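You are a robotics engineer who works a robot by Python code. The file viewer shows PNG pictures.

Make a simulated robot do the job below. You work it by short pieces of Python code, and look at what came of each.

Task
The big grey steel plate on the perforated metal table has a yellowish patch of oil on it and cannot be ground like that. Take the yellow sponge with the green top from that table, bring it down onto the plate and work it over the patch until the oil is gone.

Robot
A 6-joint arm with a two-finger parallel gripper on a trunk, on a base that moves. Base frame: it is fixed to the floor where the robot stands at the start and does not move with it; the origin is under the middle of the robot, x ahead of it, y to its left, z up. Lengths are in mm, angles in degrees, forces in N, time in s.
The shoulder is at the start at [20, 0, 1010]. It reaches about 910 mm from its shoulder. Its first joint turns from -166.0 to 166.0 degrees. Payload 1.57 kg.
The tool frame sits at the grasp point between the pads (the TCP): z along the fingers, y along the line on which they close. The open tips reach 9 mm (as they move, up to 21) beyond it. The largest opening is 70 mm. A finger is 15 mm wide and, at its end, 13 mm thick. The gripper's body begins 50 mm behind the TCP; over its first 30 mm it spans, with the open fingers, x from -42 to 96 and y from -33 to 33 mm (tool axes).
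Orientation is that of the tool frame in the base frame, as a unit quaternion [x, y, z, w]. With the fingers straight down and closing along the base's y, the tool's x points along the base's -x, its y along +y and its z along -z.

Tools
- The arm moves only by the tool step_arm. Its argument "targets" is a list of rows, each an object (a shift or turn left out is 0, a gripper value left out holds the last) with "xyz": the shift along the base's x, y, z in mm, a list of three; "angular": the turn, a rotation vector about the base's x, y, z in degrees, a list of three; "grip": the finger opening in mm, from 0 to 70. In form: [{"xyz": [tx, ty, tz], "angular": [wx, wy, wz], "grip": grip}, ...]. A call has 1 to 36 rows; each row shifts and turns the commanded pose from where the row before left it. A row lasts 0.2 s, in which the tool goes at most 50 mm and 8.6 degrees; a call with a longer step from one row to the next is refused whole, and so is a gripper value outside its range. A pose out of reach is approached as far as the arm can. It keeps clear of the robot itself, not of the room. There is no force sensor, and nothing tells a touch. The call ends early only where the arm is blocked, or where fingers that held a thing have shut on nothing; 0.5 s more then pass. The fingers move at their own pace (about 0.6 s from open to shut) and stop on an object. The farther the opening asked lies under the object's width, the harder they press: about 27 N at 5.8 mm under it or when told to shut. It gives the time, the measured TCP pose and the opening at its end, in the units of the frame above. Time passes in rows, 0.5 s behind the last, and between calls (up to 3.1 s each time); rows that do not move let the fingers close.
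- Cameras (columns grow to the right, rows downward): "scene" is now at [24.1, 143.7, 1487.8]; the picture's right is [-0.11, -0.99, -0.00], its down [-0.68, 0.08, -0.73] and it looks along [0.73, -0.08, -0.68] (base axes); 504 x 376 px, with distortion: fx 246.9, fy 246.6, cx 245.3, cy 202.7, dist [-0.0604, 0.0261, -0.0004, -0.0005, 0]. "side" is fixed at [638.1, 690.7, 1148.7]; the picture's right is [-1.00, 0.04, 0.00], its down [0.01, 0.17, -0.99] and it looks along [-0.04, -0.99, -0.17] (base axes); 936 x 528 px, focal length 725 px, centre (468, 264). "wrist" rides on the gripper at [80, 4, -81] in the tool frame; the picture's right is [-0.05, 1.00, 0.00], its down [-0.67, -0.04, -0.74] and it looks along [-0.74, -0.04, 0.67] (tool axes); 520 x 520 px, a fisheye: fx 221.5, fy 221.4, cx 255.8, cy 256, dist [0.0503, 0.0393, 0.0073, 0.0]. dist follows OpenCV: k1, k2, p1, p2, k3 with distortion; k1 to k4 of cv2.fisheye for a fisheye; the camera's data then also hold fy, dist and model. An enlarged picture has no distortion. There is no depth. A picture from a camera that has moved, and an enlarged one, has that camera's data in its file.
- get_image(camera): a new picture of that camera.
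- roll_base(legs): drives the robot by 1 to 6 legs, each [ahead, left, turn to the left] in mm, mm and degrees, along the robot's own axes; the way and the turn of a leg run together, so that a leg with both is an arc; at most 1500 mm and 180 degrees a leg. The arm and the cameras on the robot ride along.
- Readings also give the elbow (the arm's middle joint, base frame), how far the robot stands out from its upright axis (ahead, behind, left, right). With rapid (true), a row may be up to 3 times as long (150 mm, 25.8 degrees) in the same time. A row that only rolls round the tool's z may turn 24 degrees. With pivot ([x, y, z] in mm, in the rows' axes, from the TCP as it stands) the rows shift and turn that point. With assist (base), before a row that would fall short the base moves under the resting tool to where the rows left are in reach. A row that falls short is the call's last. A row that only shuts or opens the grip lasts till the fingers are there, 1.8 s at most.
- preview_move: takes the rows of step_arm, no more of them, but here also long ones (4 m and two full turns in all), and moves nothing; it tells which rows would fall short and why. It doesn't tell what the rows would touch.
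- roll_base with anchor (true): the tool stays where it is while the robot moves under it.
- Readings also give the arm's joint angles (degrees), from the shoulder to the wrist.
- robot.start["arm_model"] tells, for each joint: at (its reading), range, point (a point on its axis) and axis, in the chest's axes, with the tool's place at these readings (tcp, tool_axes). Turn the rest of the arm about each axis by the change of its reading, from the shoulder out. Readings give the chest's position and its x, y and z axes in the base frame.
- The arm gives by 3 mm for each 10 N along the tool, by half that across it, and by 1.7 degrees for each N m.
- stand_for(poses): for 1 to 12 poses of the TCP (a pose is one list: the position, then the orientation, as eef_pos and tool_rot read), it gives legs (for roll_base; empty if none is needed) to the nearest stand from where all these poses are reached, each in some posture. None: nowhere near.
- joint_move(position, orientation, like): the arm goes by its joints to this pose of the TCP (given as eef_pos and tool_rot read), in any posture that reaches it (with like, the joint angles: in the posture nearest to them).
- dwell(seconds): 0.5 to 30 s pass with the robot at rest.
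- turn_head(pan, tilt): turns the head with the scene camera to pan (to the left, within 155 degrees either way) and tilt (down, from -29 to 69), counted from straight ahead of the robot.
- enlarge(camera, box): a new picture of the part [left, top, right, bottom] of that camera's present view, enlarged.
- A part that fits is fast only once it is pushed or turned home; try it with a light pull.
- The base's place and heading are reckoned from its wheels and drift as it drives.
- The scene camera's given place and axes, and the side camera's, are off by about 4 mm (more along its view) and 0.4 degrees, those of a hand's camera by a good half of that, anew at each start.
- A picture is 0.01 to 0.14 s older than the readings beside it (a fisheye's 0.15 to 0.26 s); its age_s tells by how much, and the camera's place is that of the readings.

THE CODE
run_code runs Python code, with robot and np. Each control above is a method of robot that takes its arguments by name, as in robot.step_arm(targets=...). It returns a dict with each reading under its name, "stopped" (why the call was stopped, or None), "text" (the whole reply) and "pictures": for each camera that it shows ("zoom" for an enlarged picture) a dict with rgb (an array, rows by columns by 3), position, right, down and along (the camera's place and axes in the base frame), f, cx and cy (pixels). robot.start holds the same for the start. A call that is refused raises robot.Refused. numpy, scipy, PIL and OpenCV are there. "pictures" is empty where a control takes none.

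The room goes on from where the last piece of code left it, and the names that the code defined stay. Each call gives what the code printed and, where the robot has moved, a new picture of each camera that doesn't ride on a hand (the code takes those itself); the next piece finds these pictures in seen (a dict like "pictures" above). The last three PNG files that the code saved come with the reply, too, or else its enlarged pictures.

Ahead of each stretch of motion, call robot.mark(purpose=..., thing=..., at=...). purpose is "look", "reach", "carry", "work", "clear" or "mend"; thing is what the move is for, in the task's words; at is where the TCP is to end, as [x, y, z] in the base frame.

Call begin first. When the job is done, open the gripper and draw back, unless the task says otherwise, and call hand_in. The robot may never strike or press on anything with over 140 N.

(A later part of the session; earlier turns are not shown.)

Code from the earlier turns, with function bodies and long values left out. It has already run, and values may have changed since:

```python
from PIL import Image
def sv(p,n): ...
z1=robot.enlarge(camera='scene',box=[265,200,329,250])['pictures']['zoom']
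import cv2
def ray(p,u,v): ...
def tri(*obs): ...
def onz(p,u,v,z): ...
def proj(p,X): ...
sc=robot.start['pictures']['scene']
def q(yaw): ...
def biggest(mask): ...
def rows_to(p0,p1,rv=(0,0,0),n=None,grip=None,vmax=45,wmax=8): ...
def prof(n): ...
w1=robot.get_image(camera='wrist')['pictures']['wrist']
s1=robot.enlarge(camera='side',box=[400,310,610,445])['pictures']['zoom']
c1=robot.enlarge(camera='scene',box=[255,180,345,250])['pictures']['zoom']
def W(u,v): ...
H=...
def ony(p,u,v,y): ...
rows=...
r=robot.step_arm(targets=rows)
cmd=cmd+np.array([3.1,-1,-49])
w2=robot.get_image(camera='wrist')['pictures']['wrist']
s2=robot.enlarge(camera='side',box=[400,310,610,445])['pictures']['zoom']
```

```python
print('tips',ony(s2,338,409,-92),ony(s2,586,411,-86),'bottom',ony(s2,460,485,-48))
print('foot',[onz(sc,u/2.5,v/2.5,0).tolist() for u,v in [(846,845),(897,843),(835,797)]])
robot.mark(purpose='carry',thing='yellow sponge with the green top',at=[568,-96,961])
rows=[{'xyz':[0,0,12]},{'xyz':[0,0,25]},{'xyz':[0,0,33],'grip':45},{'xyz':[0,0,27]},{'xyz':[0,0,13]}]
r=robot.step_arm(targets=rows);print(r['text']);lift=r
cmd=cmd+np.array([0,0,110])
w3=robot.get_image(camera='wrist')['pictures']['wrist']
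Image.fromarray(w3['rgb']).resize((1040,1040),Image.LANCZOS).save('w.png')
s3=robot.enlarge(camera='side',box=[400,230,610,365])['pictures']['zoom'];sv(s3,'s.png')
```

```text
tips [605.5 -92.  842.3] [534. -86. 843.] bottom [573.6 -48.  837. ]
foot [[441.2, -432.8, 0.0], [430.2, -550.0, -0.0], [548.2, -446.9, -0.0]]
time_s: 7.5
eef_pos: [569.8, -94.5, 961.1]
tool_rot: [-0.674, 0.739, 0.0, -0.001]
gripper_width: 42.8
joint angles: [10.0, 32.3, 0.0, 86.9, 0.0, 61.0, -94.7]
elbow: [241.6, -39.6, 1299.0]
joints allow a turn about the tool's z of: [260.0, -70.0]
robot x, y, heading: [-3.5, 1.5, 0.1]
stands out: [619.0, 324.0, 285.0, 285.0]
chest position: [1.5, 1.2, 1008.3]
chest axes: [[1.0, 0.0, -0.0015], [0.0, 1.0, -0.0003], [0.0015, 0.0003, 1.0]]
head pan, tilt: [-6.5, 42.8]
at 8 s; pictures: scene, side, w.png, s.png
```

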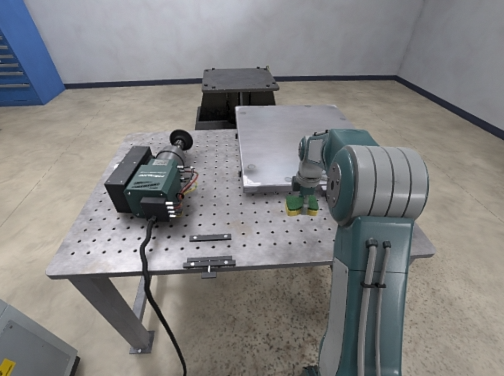

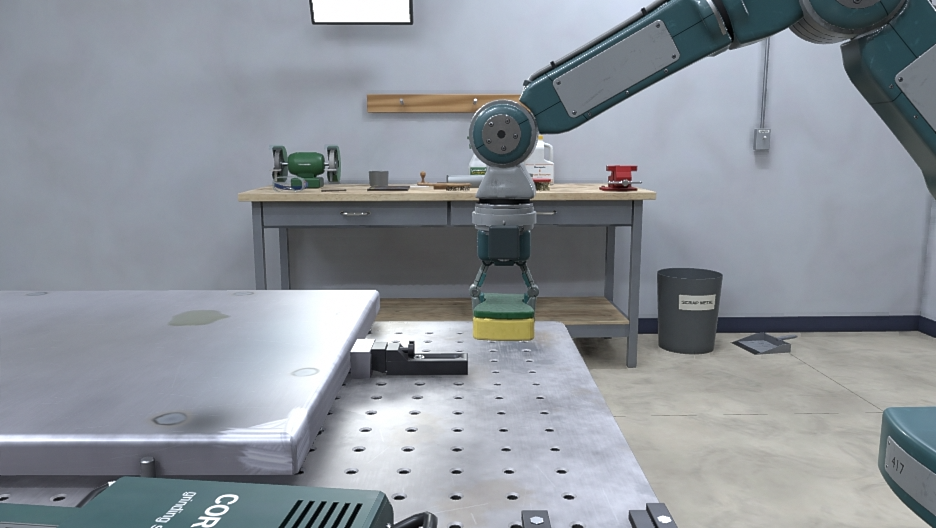

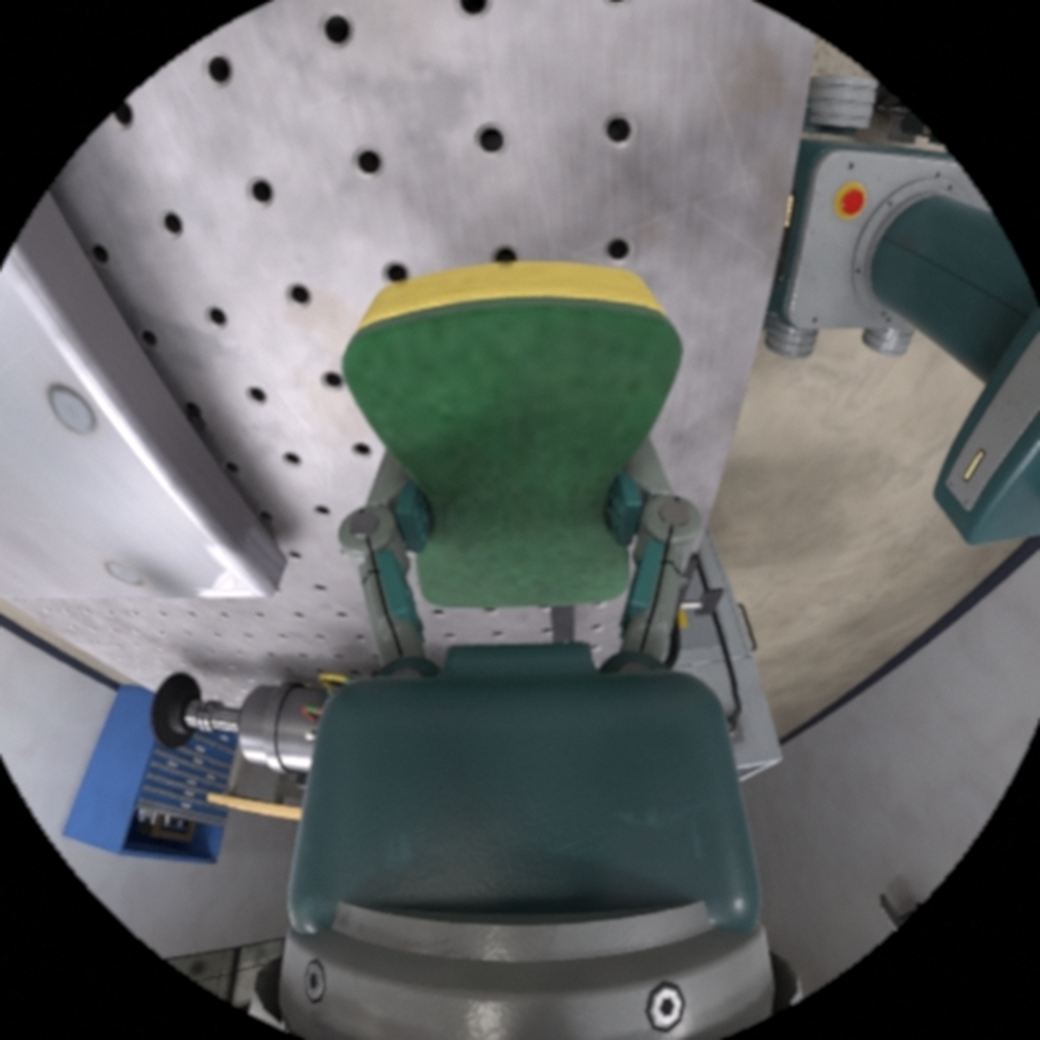

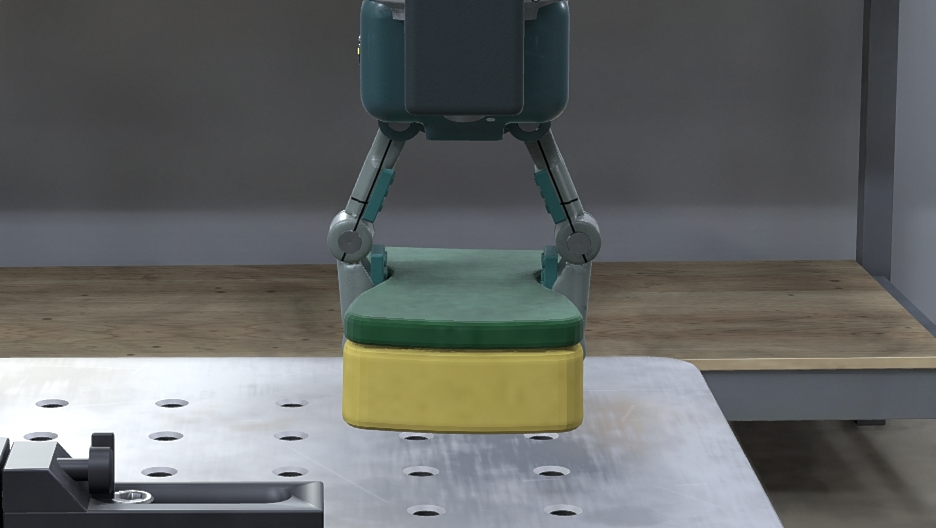

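```python
robot.mark(purpose='carry',thing='yellow sponge with the green top',at=[885,-380,961])
r=robot.roll_base(legs=[[0,-505,0],[0,-707,90],[0,-340,0]]);print(r['text']);arr=r
w4=robot.get_image(camera='wrist')['pictures']['wrist']
Image.fromarray(w4['rgb']).resize((1040,1040),Image.LANCZOS).save('w.png')
```

```text
time_s: 16.6
eef_pos: [903.9, -412.8, 961.0]
tool_rot: [0.998, -0.06, -0.001, 0.003]
gripper_width: 42.8
joint angles: [10.0, 32.3, 0.0, 86.9, 0.1, 61.0, -94.8]
elbow: [839.5, -738.2, 1294.5]
robot x, y, heading: [791.3, -981.6, 88.6]
stands out: [619.0, 363.0, 333.0, 323.0]
chest position: [792.7, -977.3, 1008.3]
chest axes: [[0.0251, 0.9997, -0.0015], [-0.9997, 0.0251, -0.0003], [-0.0003, 0.0015, 1.0]]
head pan, tilt: [-6.5, 42.8]
cut short: leg 2
at 17 s; pictures: scene, side, w.png
```

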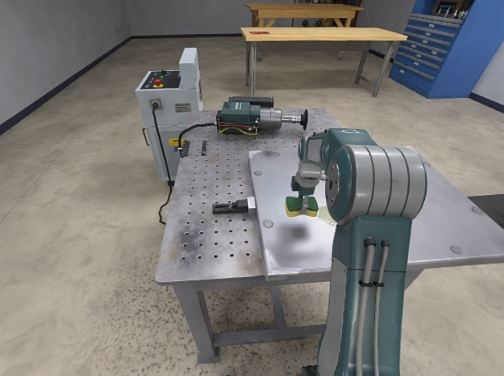

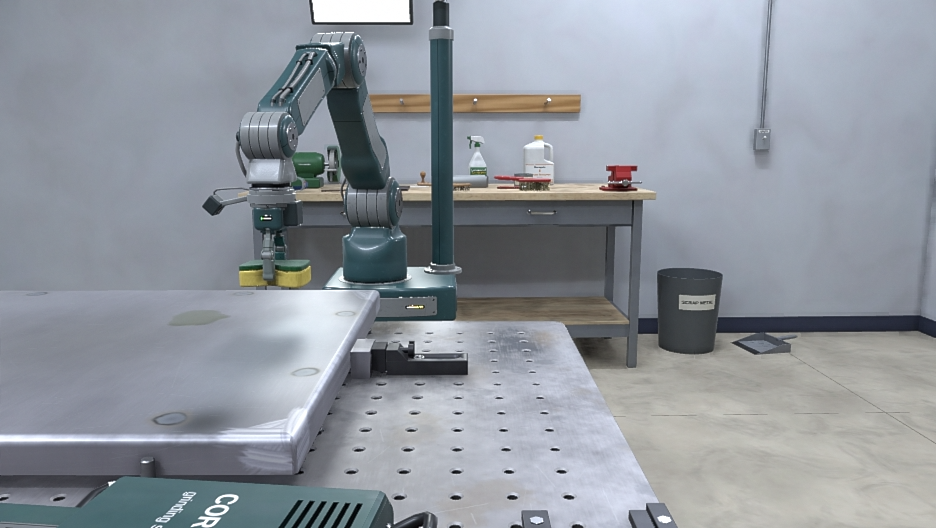

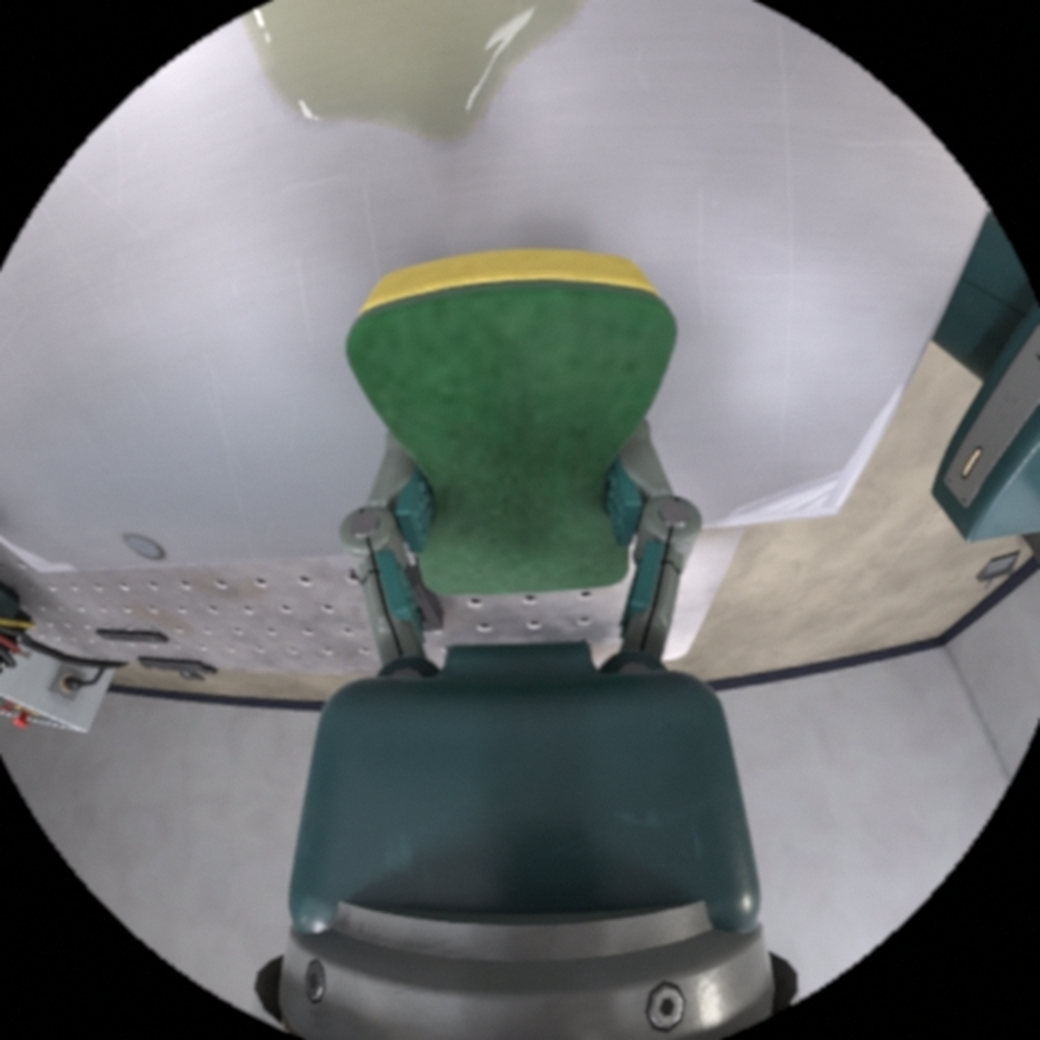

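```python
print({k:v for k,v in arr.items() if k not in('pictures','text')})
s4=robot.enlarge(camera='side',box=[150,225,350,338])['pictures']['zoom'];sv(s4,'s.png')
c4=robot.enlarge(camera='scene',box=[265,175,355,245])['pictures']['zoom'];sv(c4,'c.png')
c5=robot.enlarge(camera='scene',box=[150,240,340,376])['pictures']['zoom'];sv(c5,'c2.png')
print(proj(s4,arr['eef_pos']),proj(c4,arr['eef_pos']),s4['f'])
for z in (878,882):
    print([onz(w4,*W(*a),z).tolist() for a in [(452,141),(308,120),(245,12),(585,5),(838,513),(143,546)]])
```

```text
{'stopped': None, 'time_s': 16.6, 'eef_pos': [903.9, -412.8, 961.0], 'tool_rot': [0.998, -0.06, -0.001, 0.003], 'gripper_width': 42.8, 'joint angles': [10.0, 32.3, 0.0, 86.9, 0.1, 61.0, -94.8], 'elbow': [839.5, -738.2, 1294.5], 'robot x, y, heading': [791.3, -981.6, 88.6], 'stands out': [619.0, 363.0, 333.0, 323.0], 'chest position': [792.7, -977.3, 1008.3], 'chest axes': [[0.0251, 0.9997, -0.0015], [-0.9997, 0.0251, -0.0003], [-0.0003, 0.0015, 1.0]], 'head pan, tilt': [-6.5, 42.8], 'cut short': 'leg 2'}
(np.float64(552.8645306647339), np.float64(188.4927087159635)) (np.float64(205.46703864665426), np.float64(149.3004848623231)) 3389.2
[[981.6, -405.6, 878.0], [1000.4, -362.2, 878.0], [1036.2, -354.5, 878.0], [1013.5, -451.5, 878.0], [765.6, -604.0, 878.0], [816.0, -114.7, 878.0]]
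[[981.7, -406.1, 882.0], [1000.1, -363.7, 882.0], [1035.0, -356.2, 882.0], [1012.8, -450.9, 882.0], [771.0, -599.6, 882.0], [820.1, -122.2, 882.0]]
at 17 s; pictures: s.png, c.png, c2.png
```

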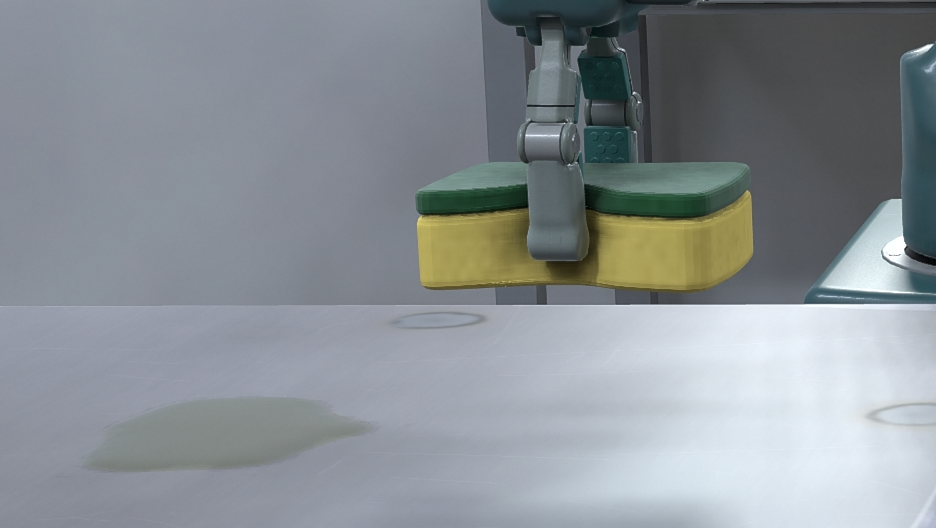

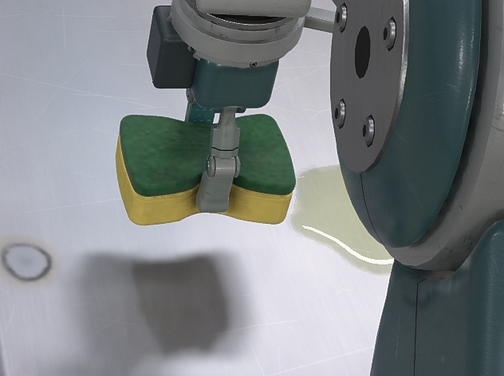

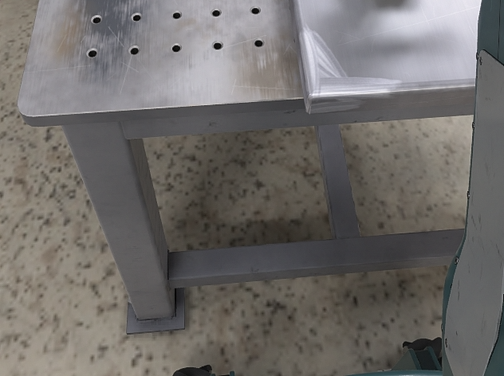

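```python
print('sponge bottom',ony(s4,680,290,-365),ony(s4,430,288,-374))
robot.mark(purpose='carry',thing='sponge onto the steel plate',at=[1008,-462,904])
steps=[(12,-6,-2),(27,-13,-7),(32,-15,-11),(23,-11,-12),(10,-4,-11),(0,0,-8),(0,0,-4),(0,0,-2)]
print(np.sum(steps,0))
r=robot.step_arm(targets=[{'xyz':list(map(float,s))} for s in steps]);print(r['text'])
cmd=np.array(arr['eef_pos'])+np.sum(steps,0);print(cmd)
def look():
    w=robot.get_image(camera='wrist')['pictures']['wrist']
    Image.fromarray(w['rgb']).resize((1040,1040),Image.LANCZOS).save('w.png')
    s=robot.enlarge(camera='side',box=[100,235,300,348])['pictures']['zoom'];sv(s,'s.png')
    return w,s
w5,s5=look()
```

```text
sponge bottom [ 854.2 -365.   936.4] [ 934.6 -374.   935.8]
[104 -49 -57]
time_s: 19.2
eef_pos: [1008.9, -461.8, 906.9]
tool_rot: [0.998, -0.059, 0.0, 0.002]
gripper_width: 46.2
joint angles: [21.9, 34.2, 0.0, 93.5, -0.1, 52.4, -106.6]
elbow: [888.5, -743.5, 1287.5]
joints allow a turn about the tool's z of: [280.0, -60.0]
robot x, y, heading: [791.0, -981.6, 88.6]
stands out: [580.0, 363.0, 333.0, 323.0]
chest position: [792.7, -977.6, 1008.3]
chest axes: [[0.025, 0.9997, -0.0012], [-0.9997, 0.025, -0.0001], [0.0, 0.0012, 1.0]]
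head pan, tilt: [-6.5, 42.8]
[1007.9 -461.8  904. ]
at 19 s; pictures: scene, side, w.png, s.png
```

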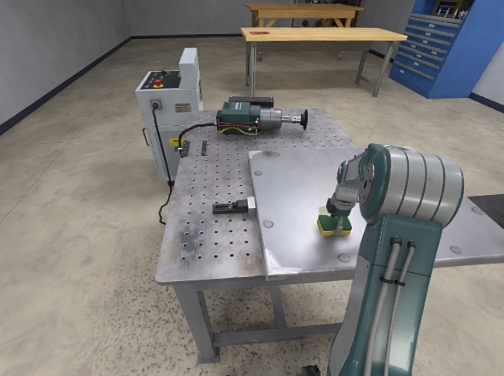

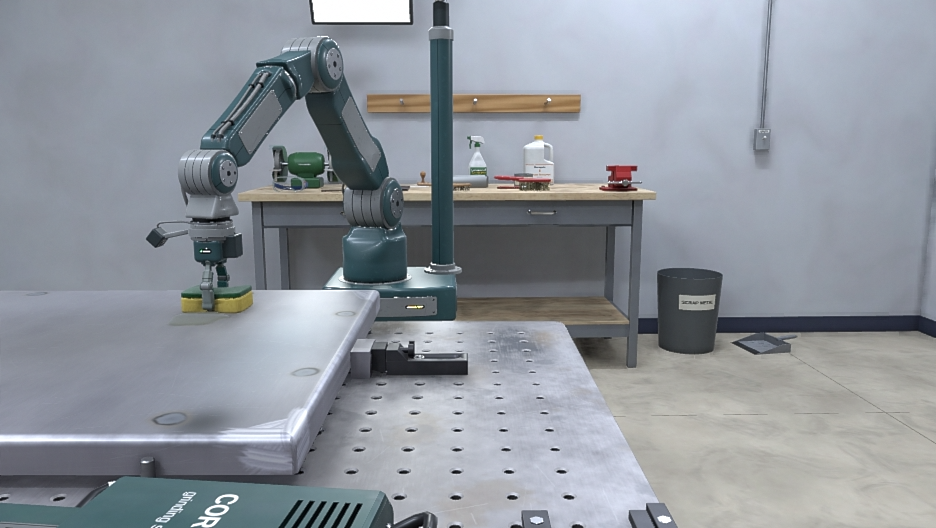

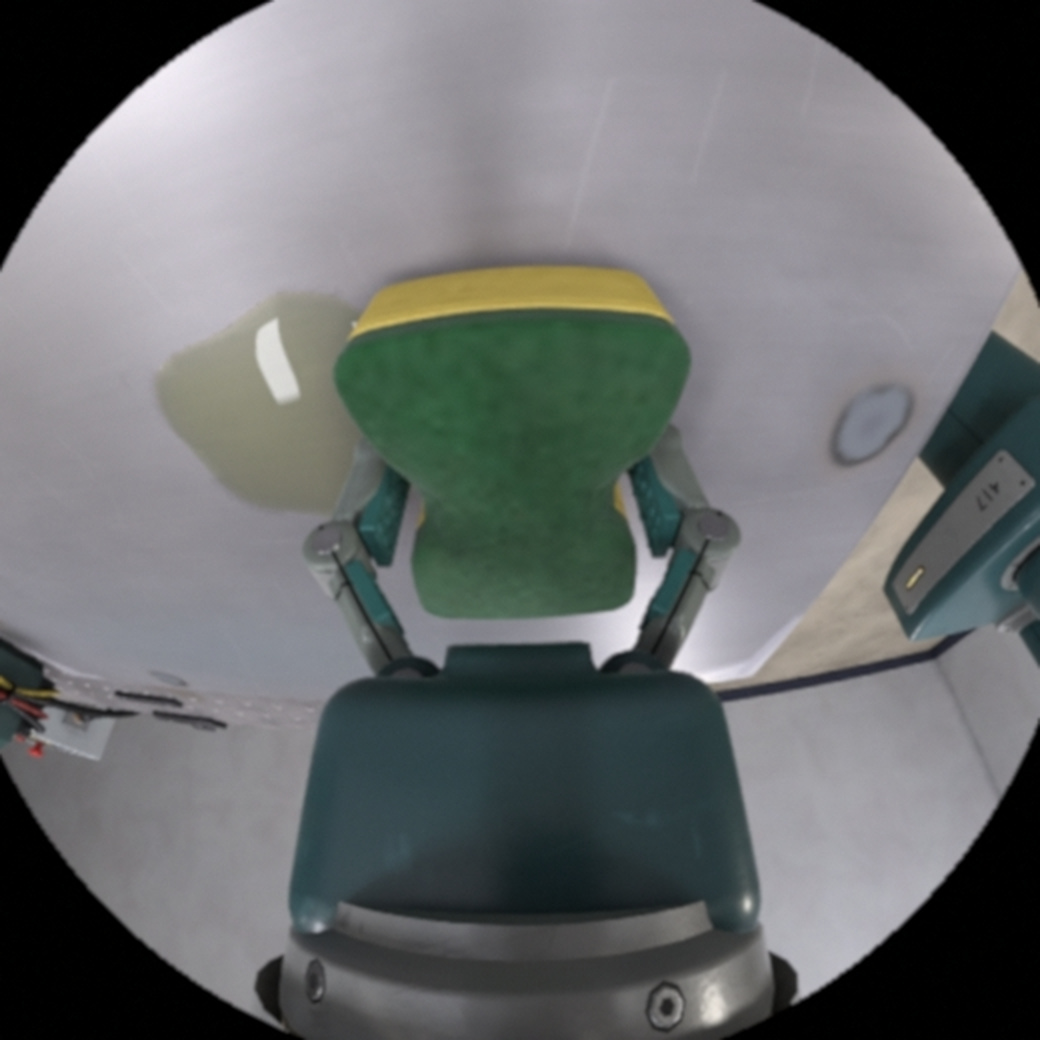

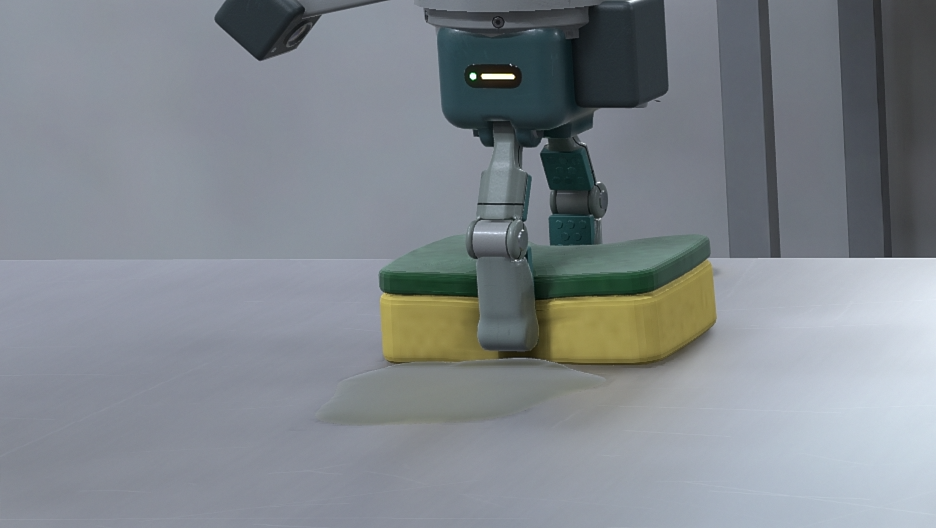

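```python
print([onz(w5,*W(*a),881).tolist() for a in [(157,378),(290,291),(350,303),(250,503),(335,513),(200,340)]])
def stroke(dx,dy,n=7):
    w=np.sin(np.pi*(np.arange(n)+0.5)/n)**0.8;w/=w.sum()
    return [{'xyz':[dx*k,dy*k,0.]} for k in w]
robot.mark(purpose='work',thing='oil patch on the steel plate',at=[1032,-468,904])
rows=stroke(4,122)+stroke(8,-128)+stroke(16,128)+stroke(-4,-128)
r=robot.step_arm(targets=rows);print(r['text'])
cmd=cmd+np.sum([x['xyz'] for x in rows],0);print(cmd)
w6,s6=look()
```

```text
[[1053.6, -354.7, 881.0], [1064.7, -412.8, 881.0], [1057.2, -427.2, 881.0], [994.8, -354.6, 881.0], [983.0, -388.0, 881.0], [1060.1, -378.7, 881.0]]
time_s: 25.1
eef_pos: [1032.0, -466.2, 906.0]
tool_rot: [0.998, -0.058, -0.001, 0.0]
gripper_width: 45.6
joint angles: [24.4, 34.8, 0.0, 92.4, 0.0, 52.7, -109.2]
elbow: [899.0, -744.0, 1285.0]
joints allow a turn about the tool's z of: [280.0, -60.0]
robot x, y, heading: [791.0, -981.6, 88.6]
stands out: [575.0, 363.0, 333.0, 333.0]
chest position: [792.8, -977.5, 1008.3]
chest axes: [[0.025, 0.9997, -0.0013], [-0.9997, 0.025, 0.0001], [0.0001, 0.0013, 1.0]]
head pan, tilt: [-6.5, 42.8]
[1031.9 -467.8  904. ]
at 25 s; pictures: scene, side, w.png, s.png
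```

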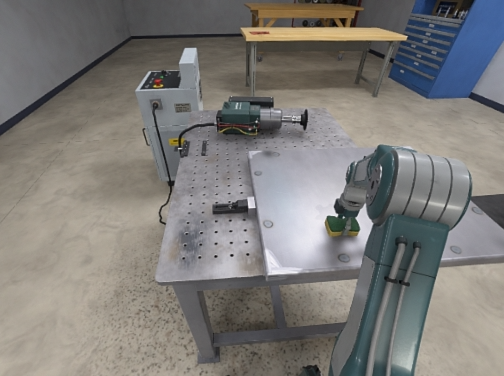

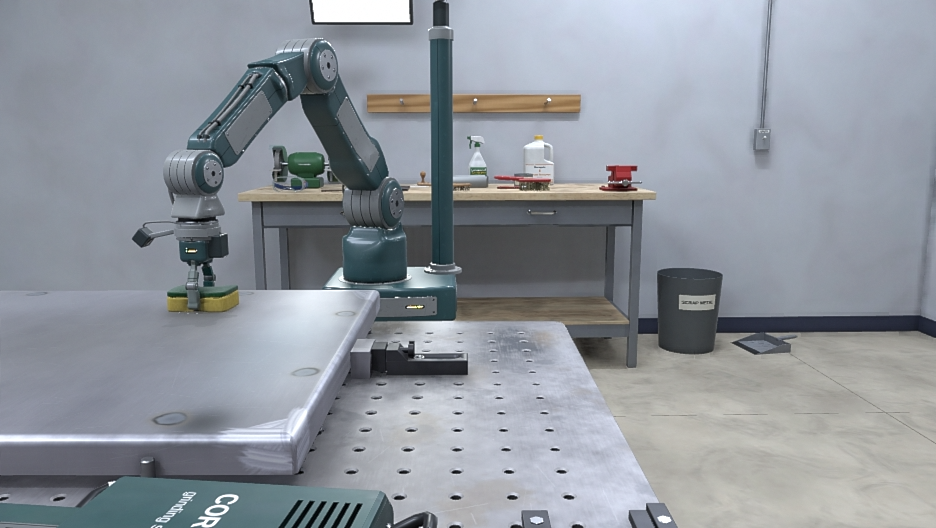

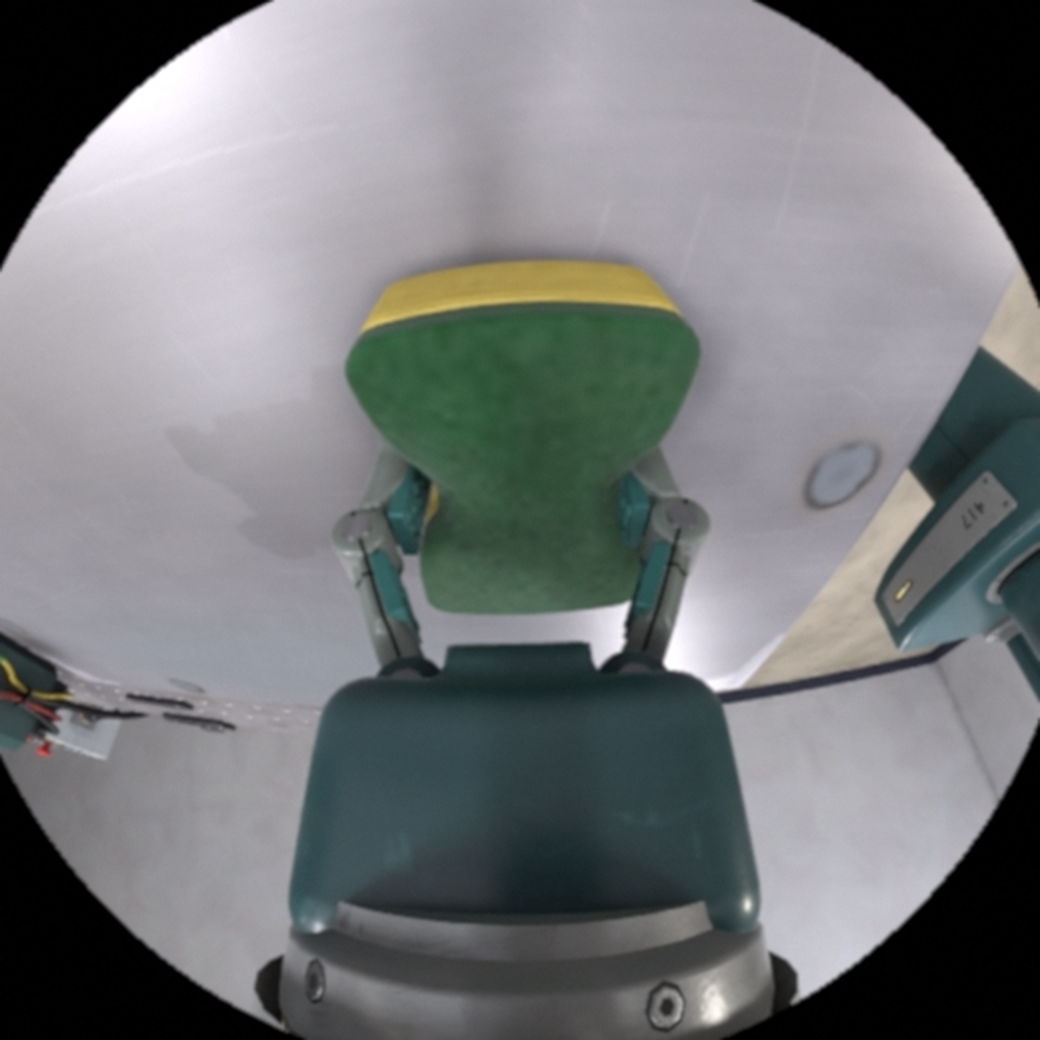

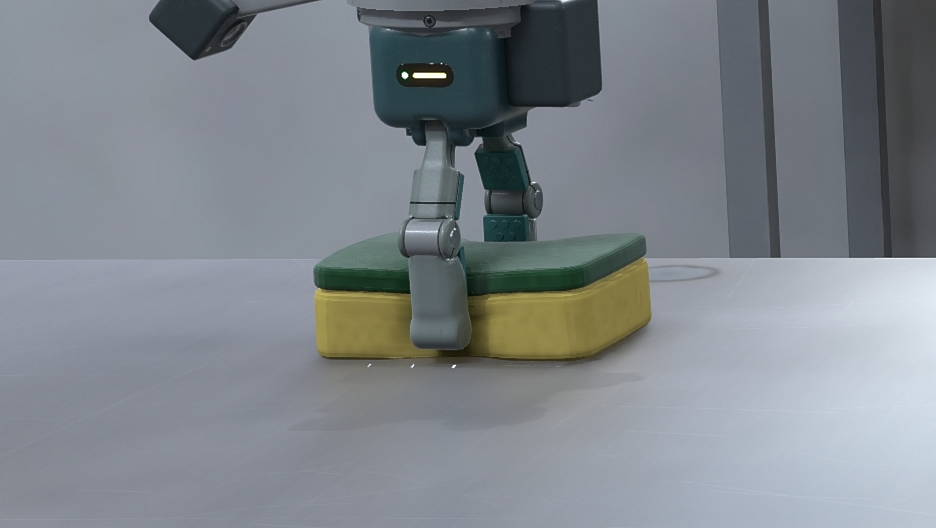

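```python
print([onz(w6,*W(*a),881).tolist() for a in [(165,430),(215,418),(312,370),(238,528),(290,556),(330,565)]])
robot.mark(purpose='work',thing='oil patch on the steel plate',at=[998,-495,904])
rows=stroke(10,138,8)+stroke(-16,-160,8)+stroke(-12,160,8)+stroke(-16,-165,8)
r=robot.step_arm(targets=rows);print(r['text'])
cmd=cmd+np.sum([x['xyz'] for x in rows],0);print(cmd)
w7,s7=look()
c7=robot.enlarge(camera='scene',box=[290,185,380,255])['pictures']['zoom'];sv(c7,'c.png')
```

```text
[[1058.1, -347.5, 881.0], [1057.3, -371.3, 881.0], [1064.5, -413.2, 881.0], [1005.6, -344.0, 881.0], [984.1, -358.0, 881.0], [975.2, -374.1, 881.0]]
time_s: 32.0
eef_pos: [998.3, -495.9, 905.8]
tool_rot: [0.998, -0.058, 0.0, 0.0]
gripper_width: 45.6
joint angles: [22.4, 29.5, 0.0, 101.7, 0.0, 48.7, -107.2]
elbow: [879.8, -768.9, 1305.3]
joints allow a turn about the tool's z of: [280.0, -60.0]
robot x, y, heading: [791.0, -981.6, 88.6]
stands out: [546.0, 363.0, 333.0, 323.0]
chest position: [792.7, -977.6, 1008.3]
chest axes: [[0.025, 0.9997, -0.0012], [-0.9997, 0.025, -0.0001], [0.0, 0.0012, 1.0]]
head pan, tilt: [-6.5, 42.8]
[ 997.9 -494.8  904. ]
at 32 s; pictures: scene, side, w.png, s.png, c.png
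```

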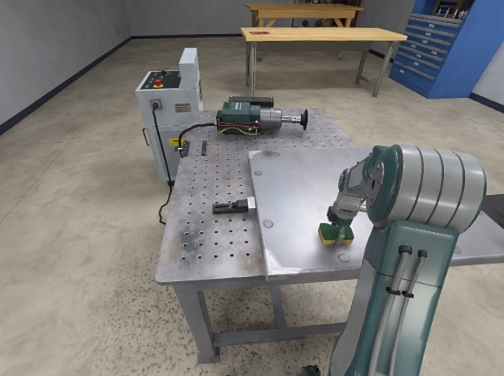

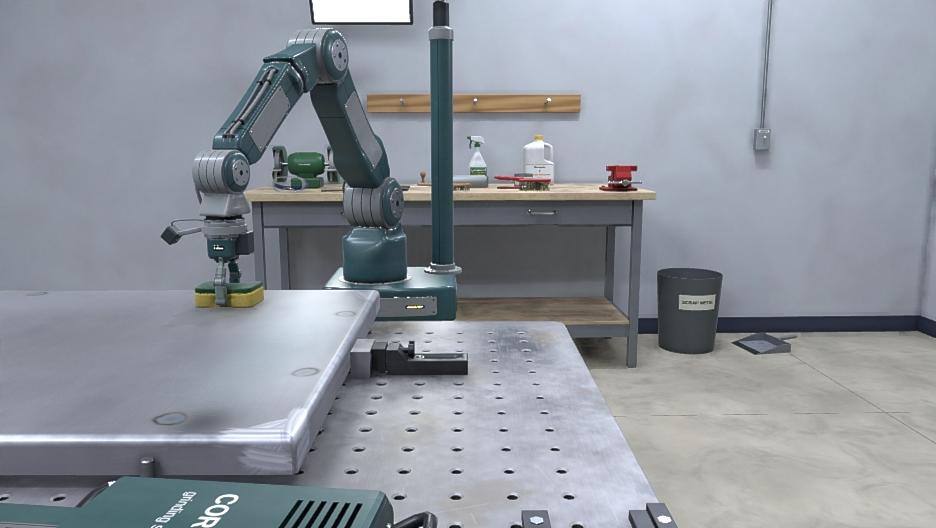

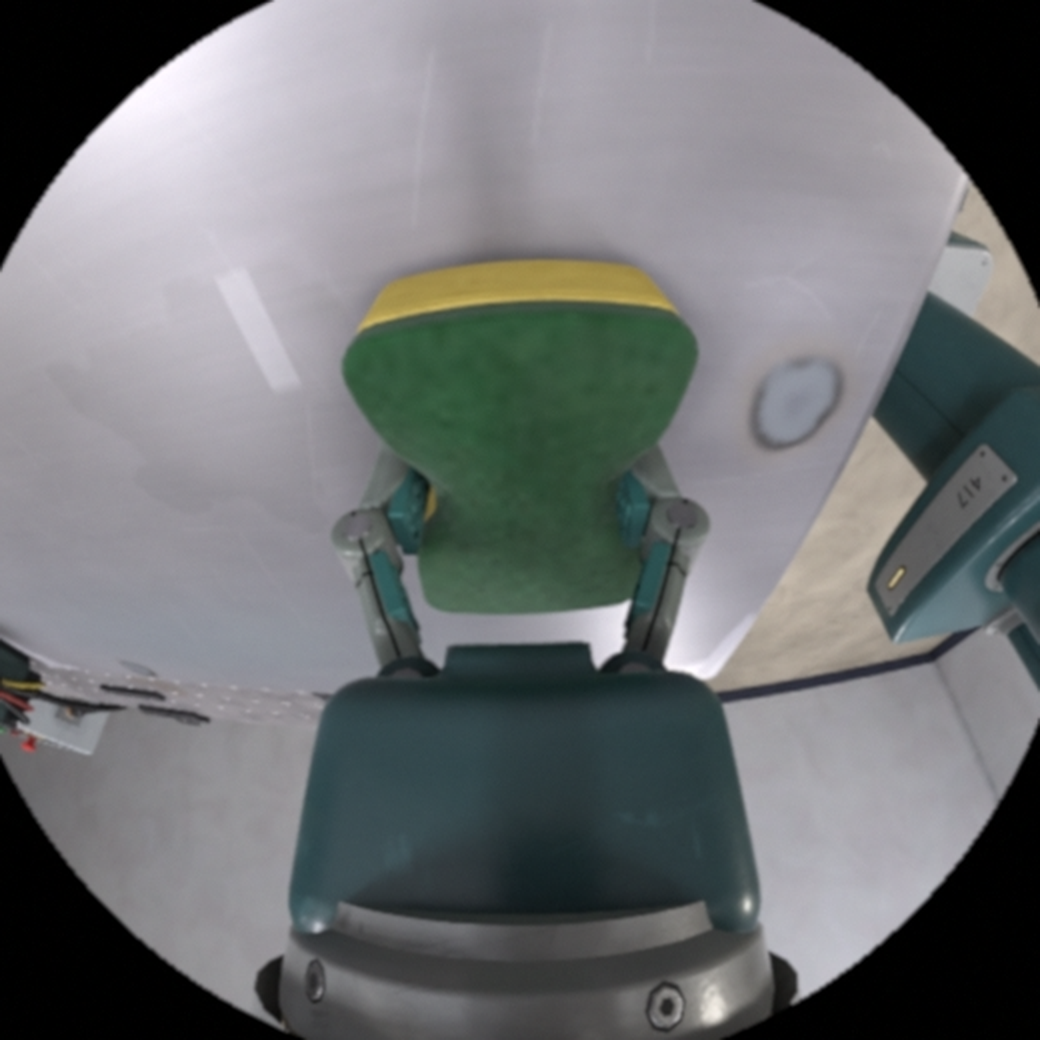

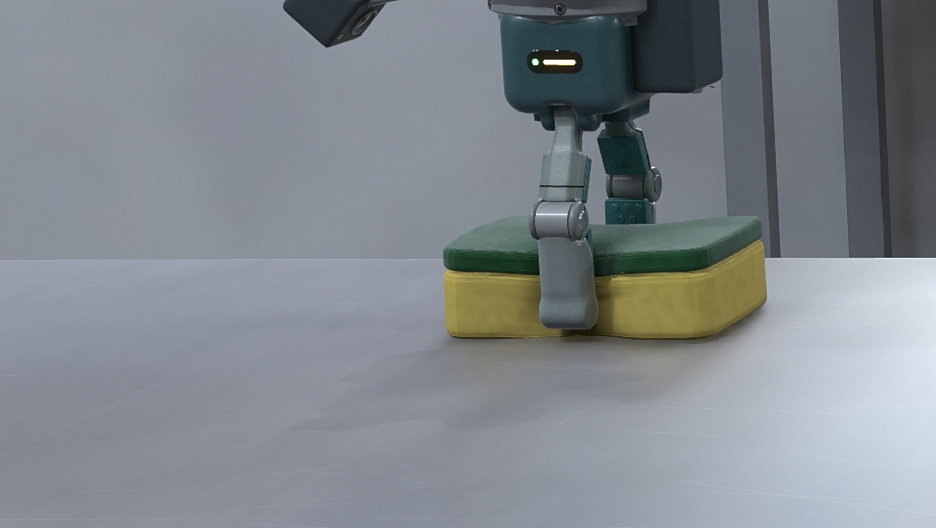

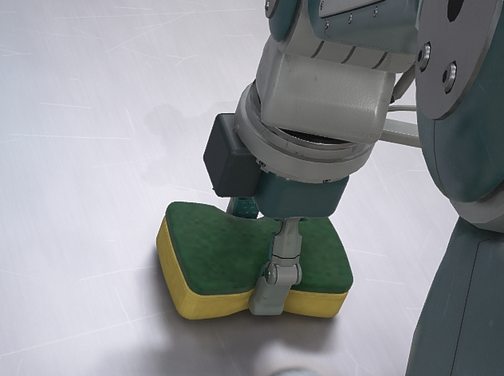

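```python
def enh(img,box,g=10):
    a=img[box[1]:box[3],box[0]:box[2]].astype('float32');a=cv2.GaussianBlur(a,(0,0),1.5)
    return np.clip((a-np.median(a.reshape(-1,3),0))*g+128,0,255).astype('uint8')
box=(200,335,760,470)
Image.fromarray(np.vstack([enh(s['rgb'],box,6) for s in (s5,s6,s7)])).resize((1120,810)).save('e.png')
for s in (s5,s6,s7):
    a=s['rgb'].astype(float)
    print((a[418:425,320:380].mean((0,1))-a[435:442,320:380].mean((0,1))).round(1),(a[416:423,440:510].mean((0,1))-a[437:444,440:510].mean((0,1))).round(1))
def rect(p,z=881,x0=930,x1=1120,y0=-540,y1=-280,k=3):
    X,Y=np.meshgrid(np.arange(x0,x1,1/k),np.arange(y1,y0,-1/k))
    d=np.stack([X,Y,np.full_like(X,z)],-1)-p['position']
    c=np.stack([d@p['right'],d@p['down'],d@p['along']],-1)
    if p.get('model')=='fisheye':
        rr=np.hypot(c[...,0],c[...,1]);th=np.arctan2(rr,c[...,2]);D=p['dist']
        td=th*(1+D[0]*th**2+D[1]*th**4+D[2]*th**6+D[3]*th**8)
        u=p['cx']+p['f']*td*c[...,0]/rr;v=p['cy']+p['fy']*td*c[...,1]/rr
    else:
        u=p['cx']+p['f']*c[...,0]/c[...,2];v=p['cy']+p['f']*c[...,1]/c[...,2]
    return cv2.remap(p['rgb'],u.astype('float32'),v.astype('float32'),cv2.INTER_CUBIC)
def st(a,g=4):
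    a=a.astype('float32');return np.clip((a-np.median(a[100:400].reshape(-1,3),0))*g+128,0,255).astype('uint8')
Image.fromarray(np.hstack([st(rect(w)) for w in (w5,w6,w7)])).save('r.png')
```

```text
[-18.2 -17.7 -28.4] [-16.8 -17.2 -25.8]
[-5.5 -5.6 -7. ] [-16.1 -16.6 -18.2]
[-5.2 -5.  -5.1] [-6.7 -7.  -8.5]
at 32 s; pictures: e.png, r.png
```

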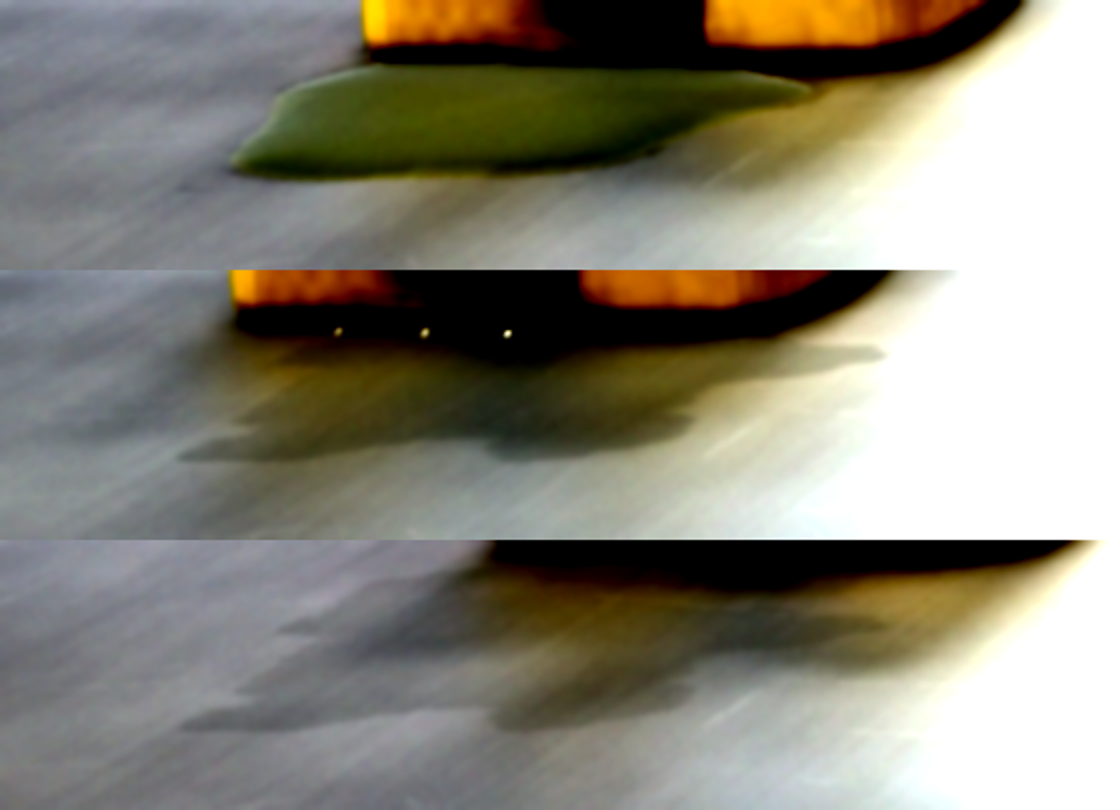

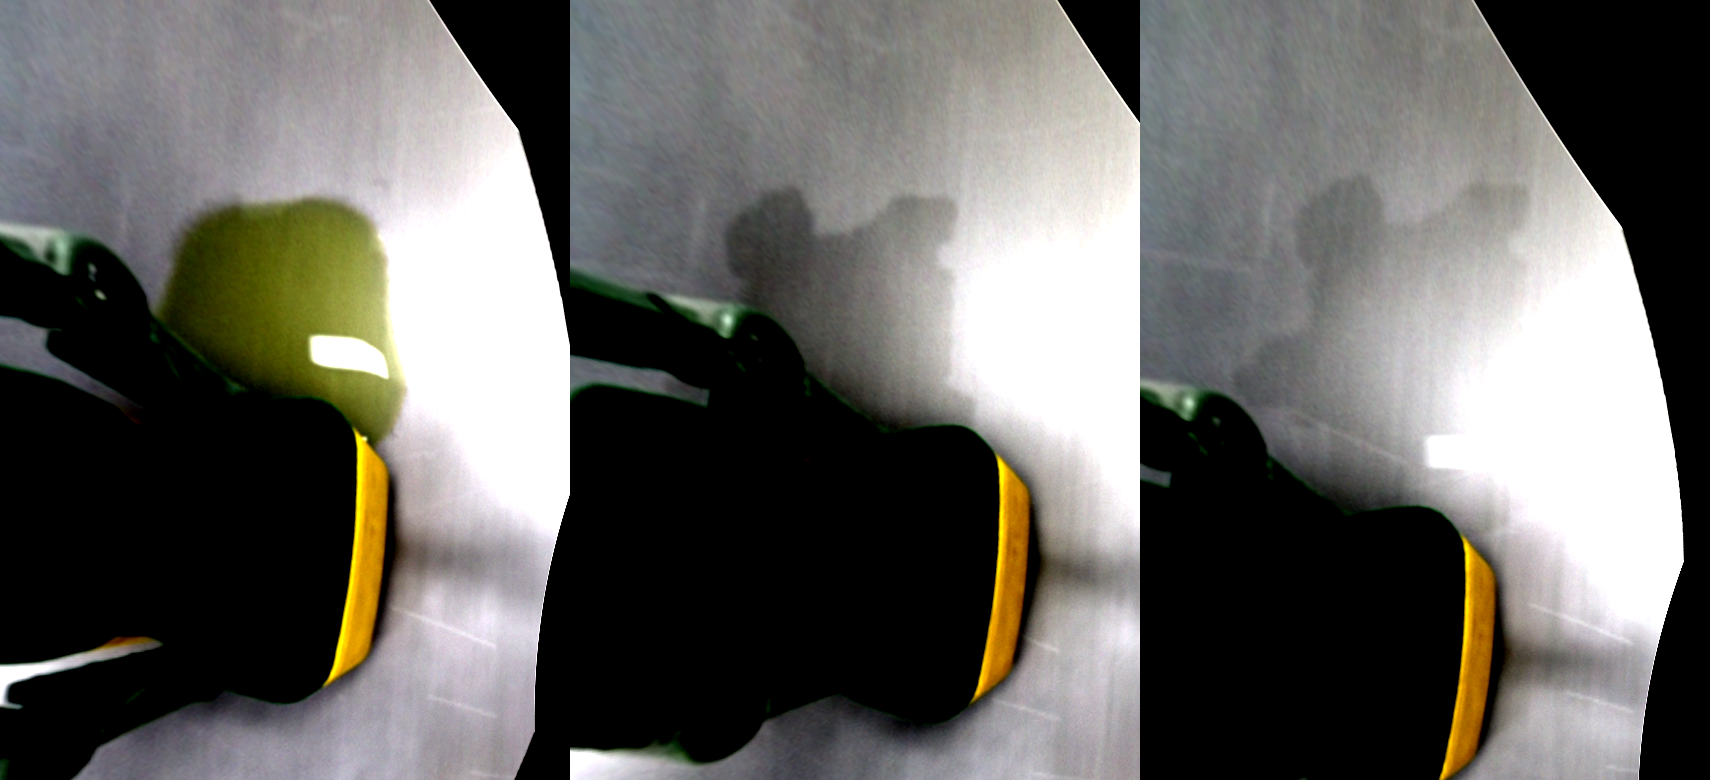

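```python
robot.mark(purpose='work',thing='oil patch on the steel plate',at=[1004,-495,904])
rows=stroke(16,160,8)+stroke(14,-145,7)+stroke(2,145,7)+stroke(-26,-160,8)
r=robot.step_arm(targets=rows);print(r['text'])
cmd=cmd+np.sum([x['xyz'] for x in rows],0);print(cmd)
w8,s8=look()
Image.fromarray(np.vstack([enh(s['rgb'],box,6) for s in (s6,s7,s8)])).resize((1120,810)).save('e.png')
```

```text
time_s: 38.4
eef_pos: [1004.5, -494.2, 906.4]
tool_rot: [0.998, -0.058, 0.0, 0.0]
gripper_width: 45.6
joint angles: [22.9, 30.1, 0.0, 100.8, -0.1, 49.0, -107.6]
elbow: [881.5, -764.0, 1302.8]
joints allow a turn about the tool's z of: [280.0, -60.0]
robot x, y, heading: [791.0, -981.6, 88.6]
stands out: [548.0, 363.0, 333.0, 323.0]
chest position: [792.7, -977.6, 1008.3]
chest axes: [[0.0251, 0.9997, -0.0012], [-0.9997, 0.0251, 0.0], [0.0, 0.0012, 1.0]]
head pan, tilt: [-6.5, 42.8]
[1003.9 -494.8  904. ]
at 38 s; pictures: scene, side, w.png, s.png, e.png
```

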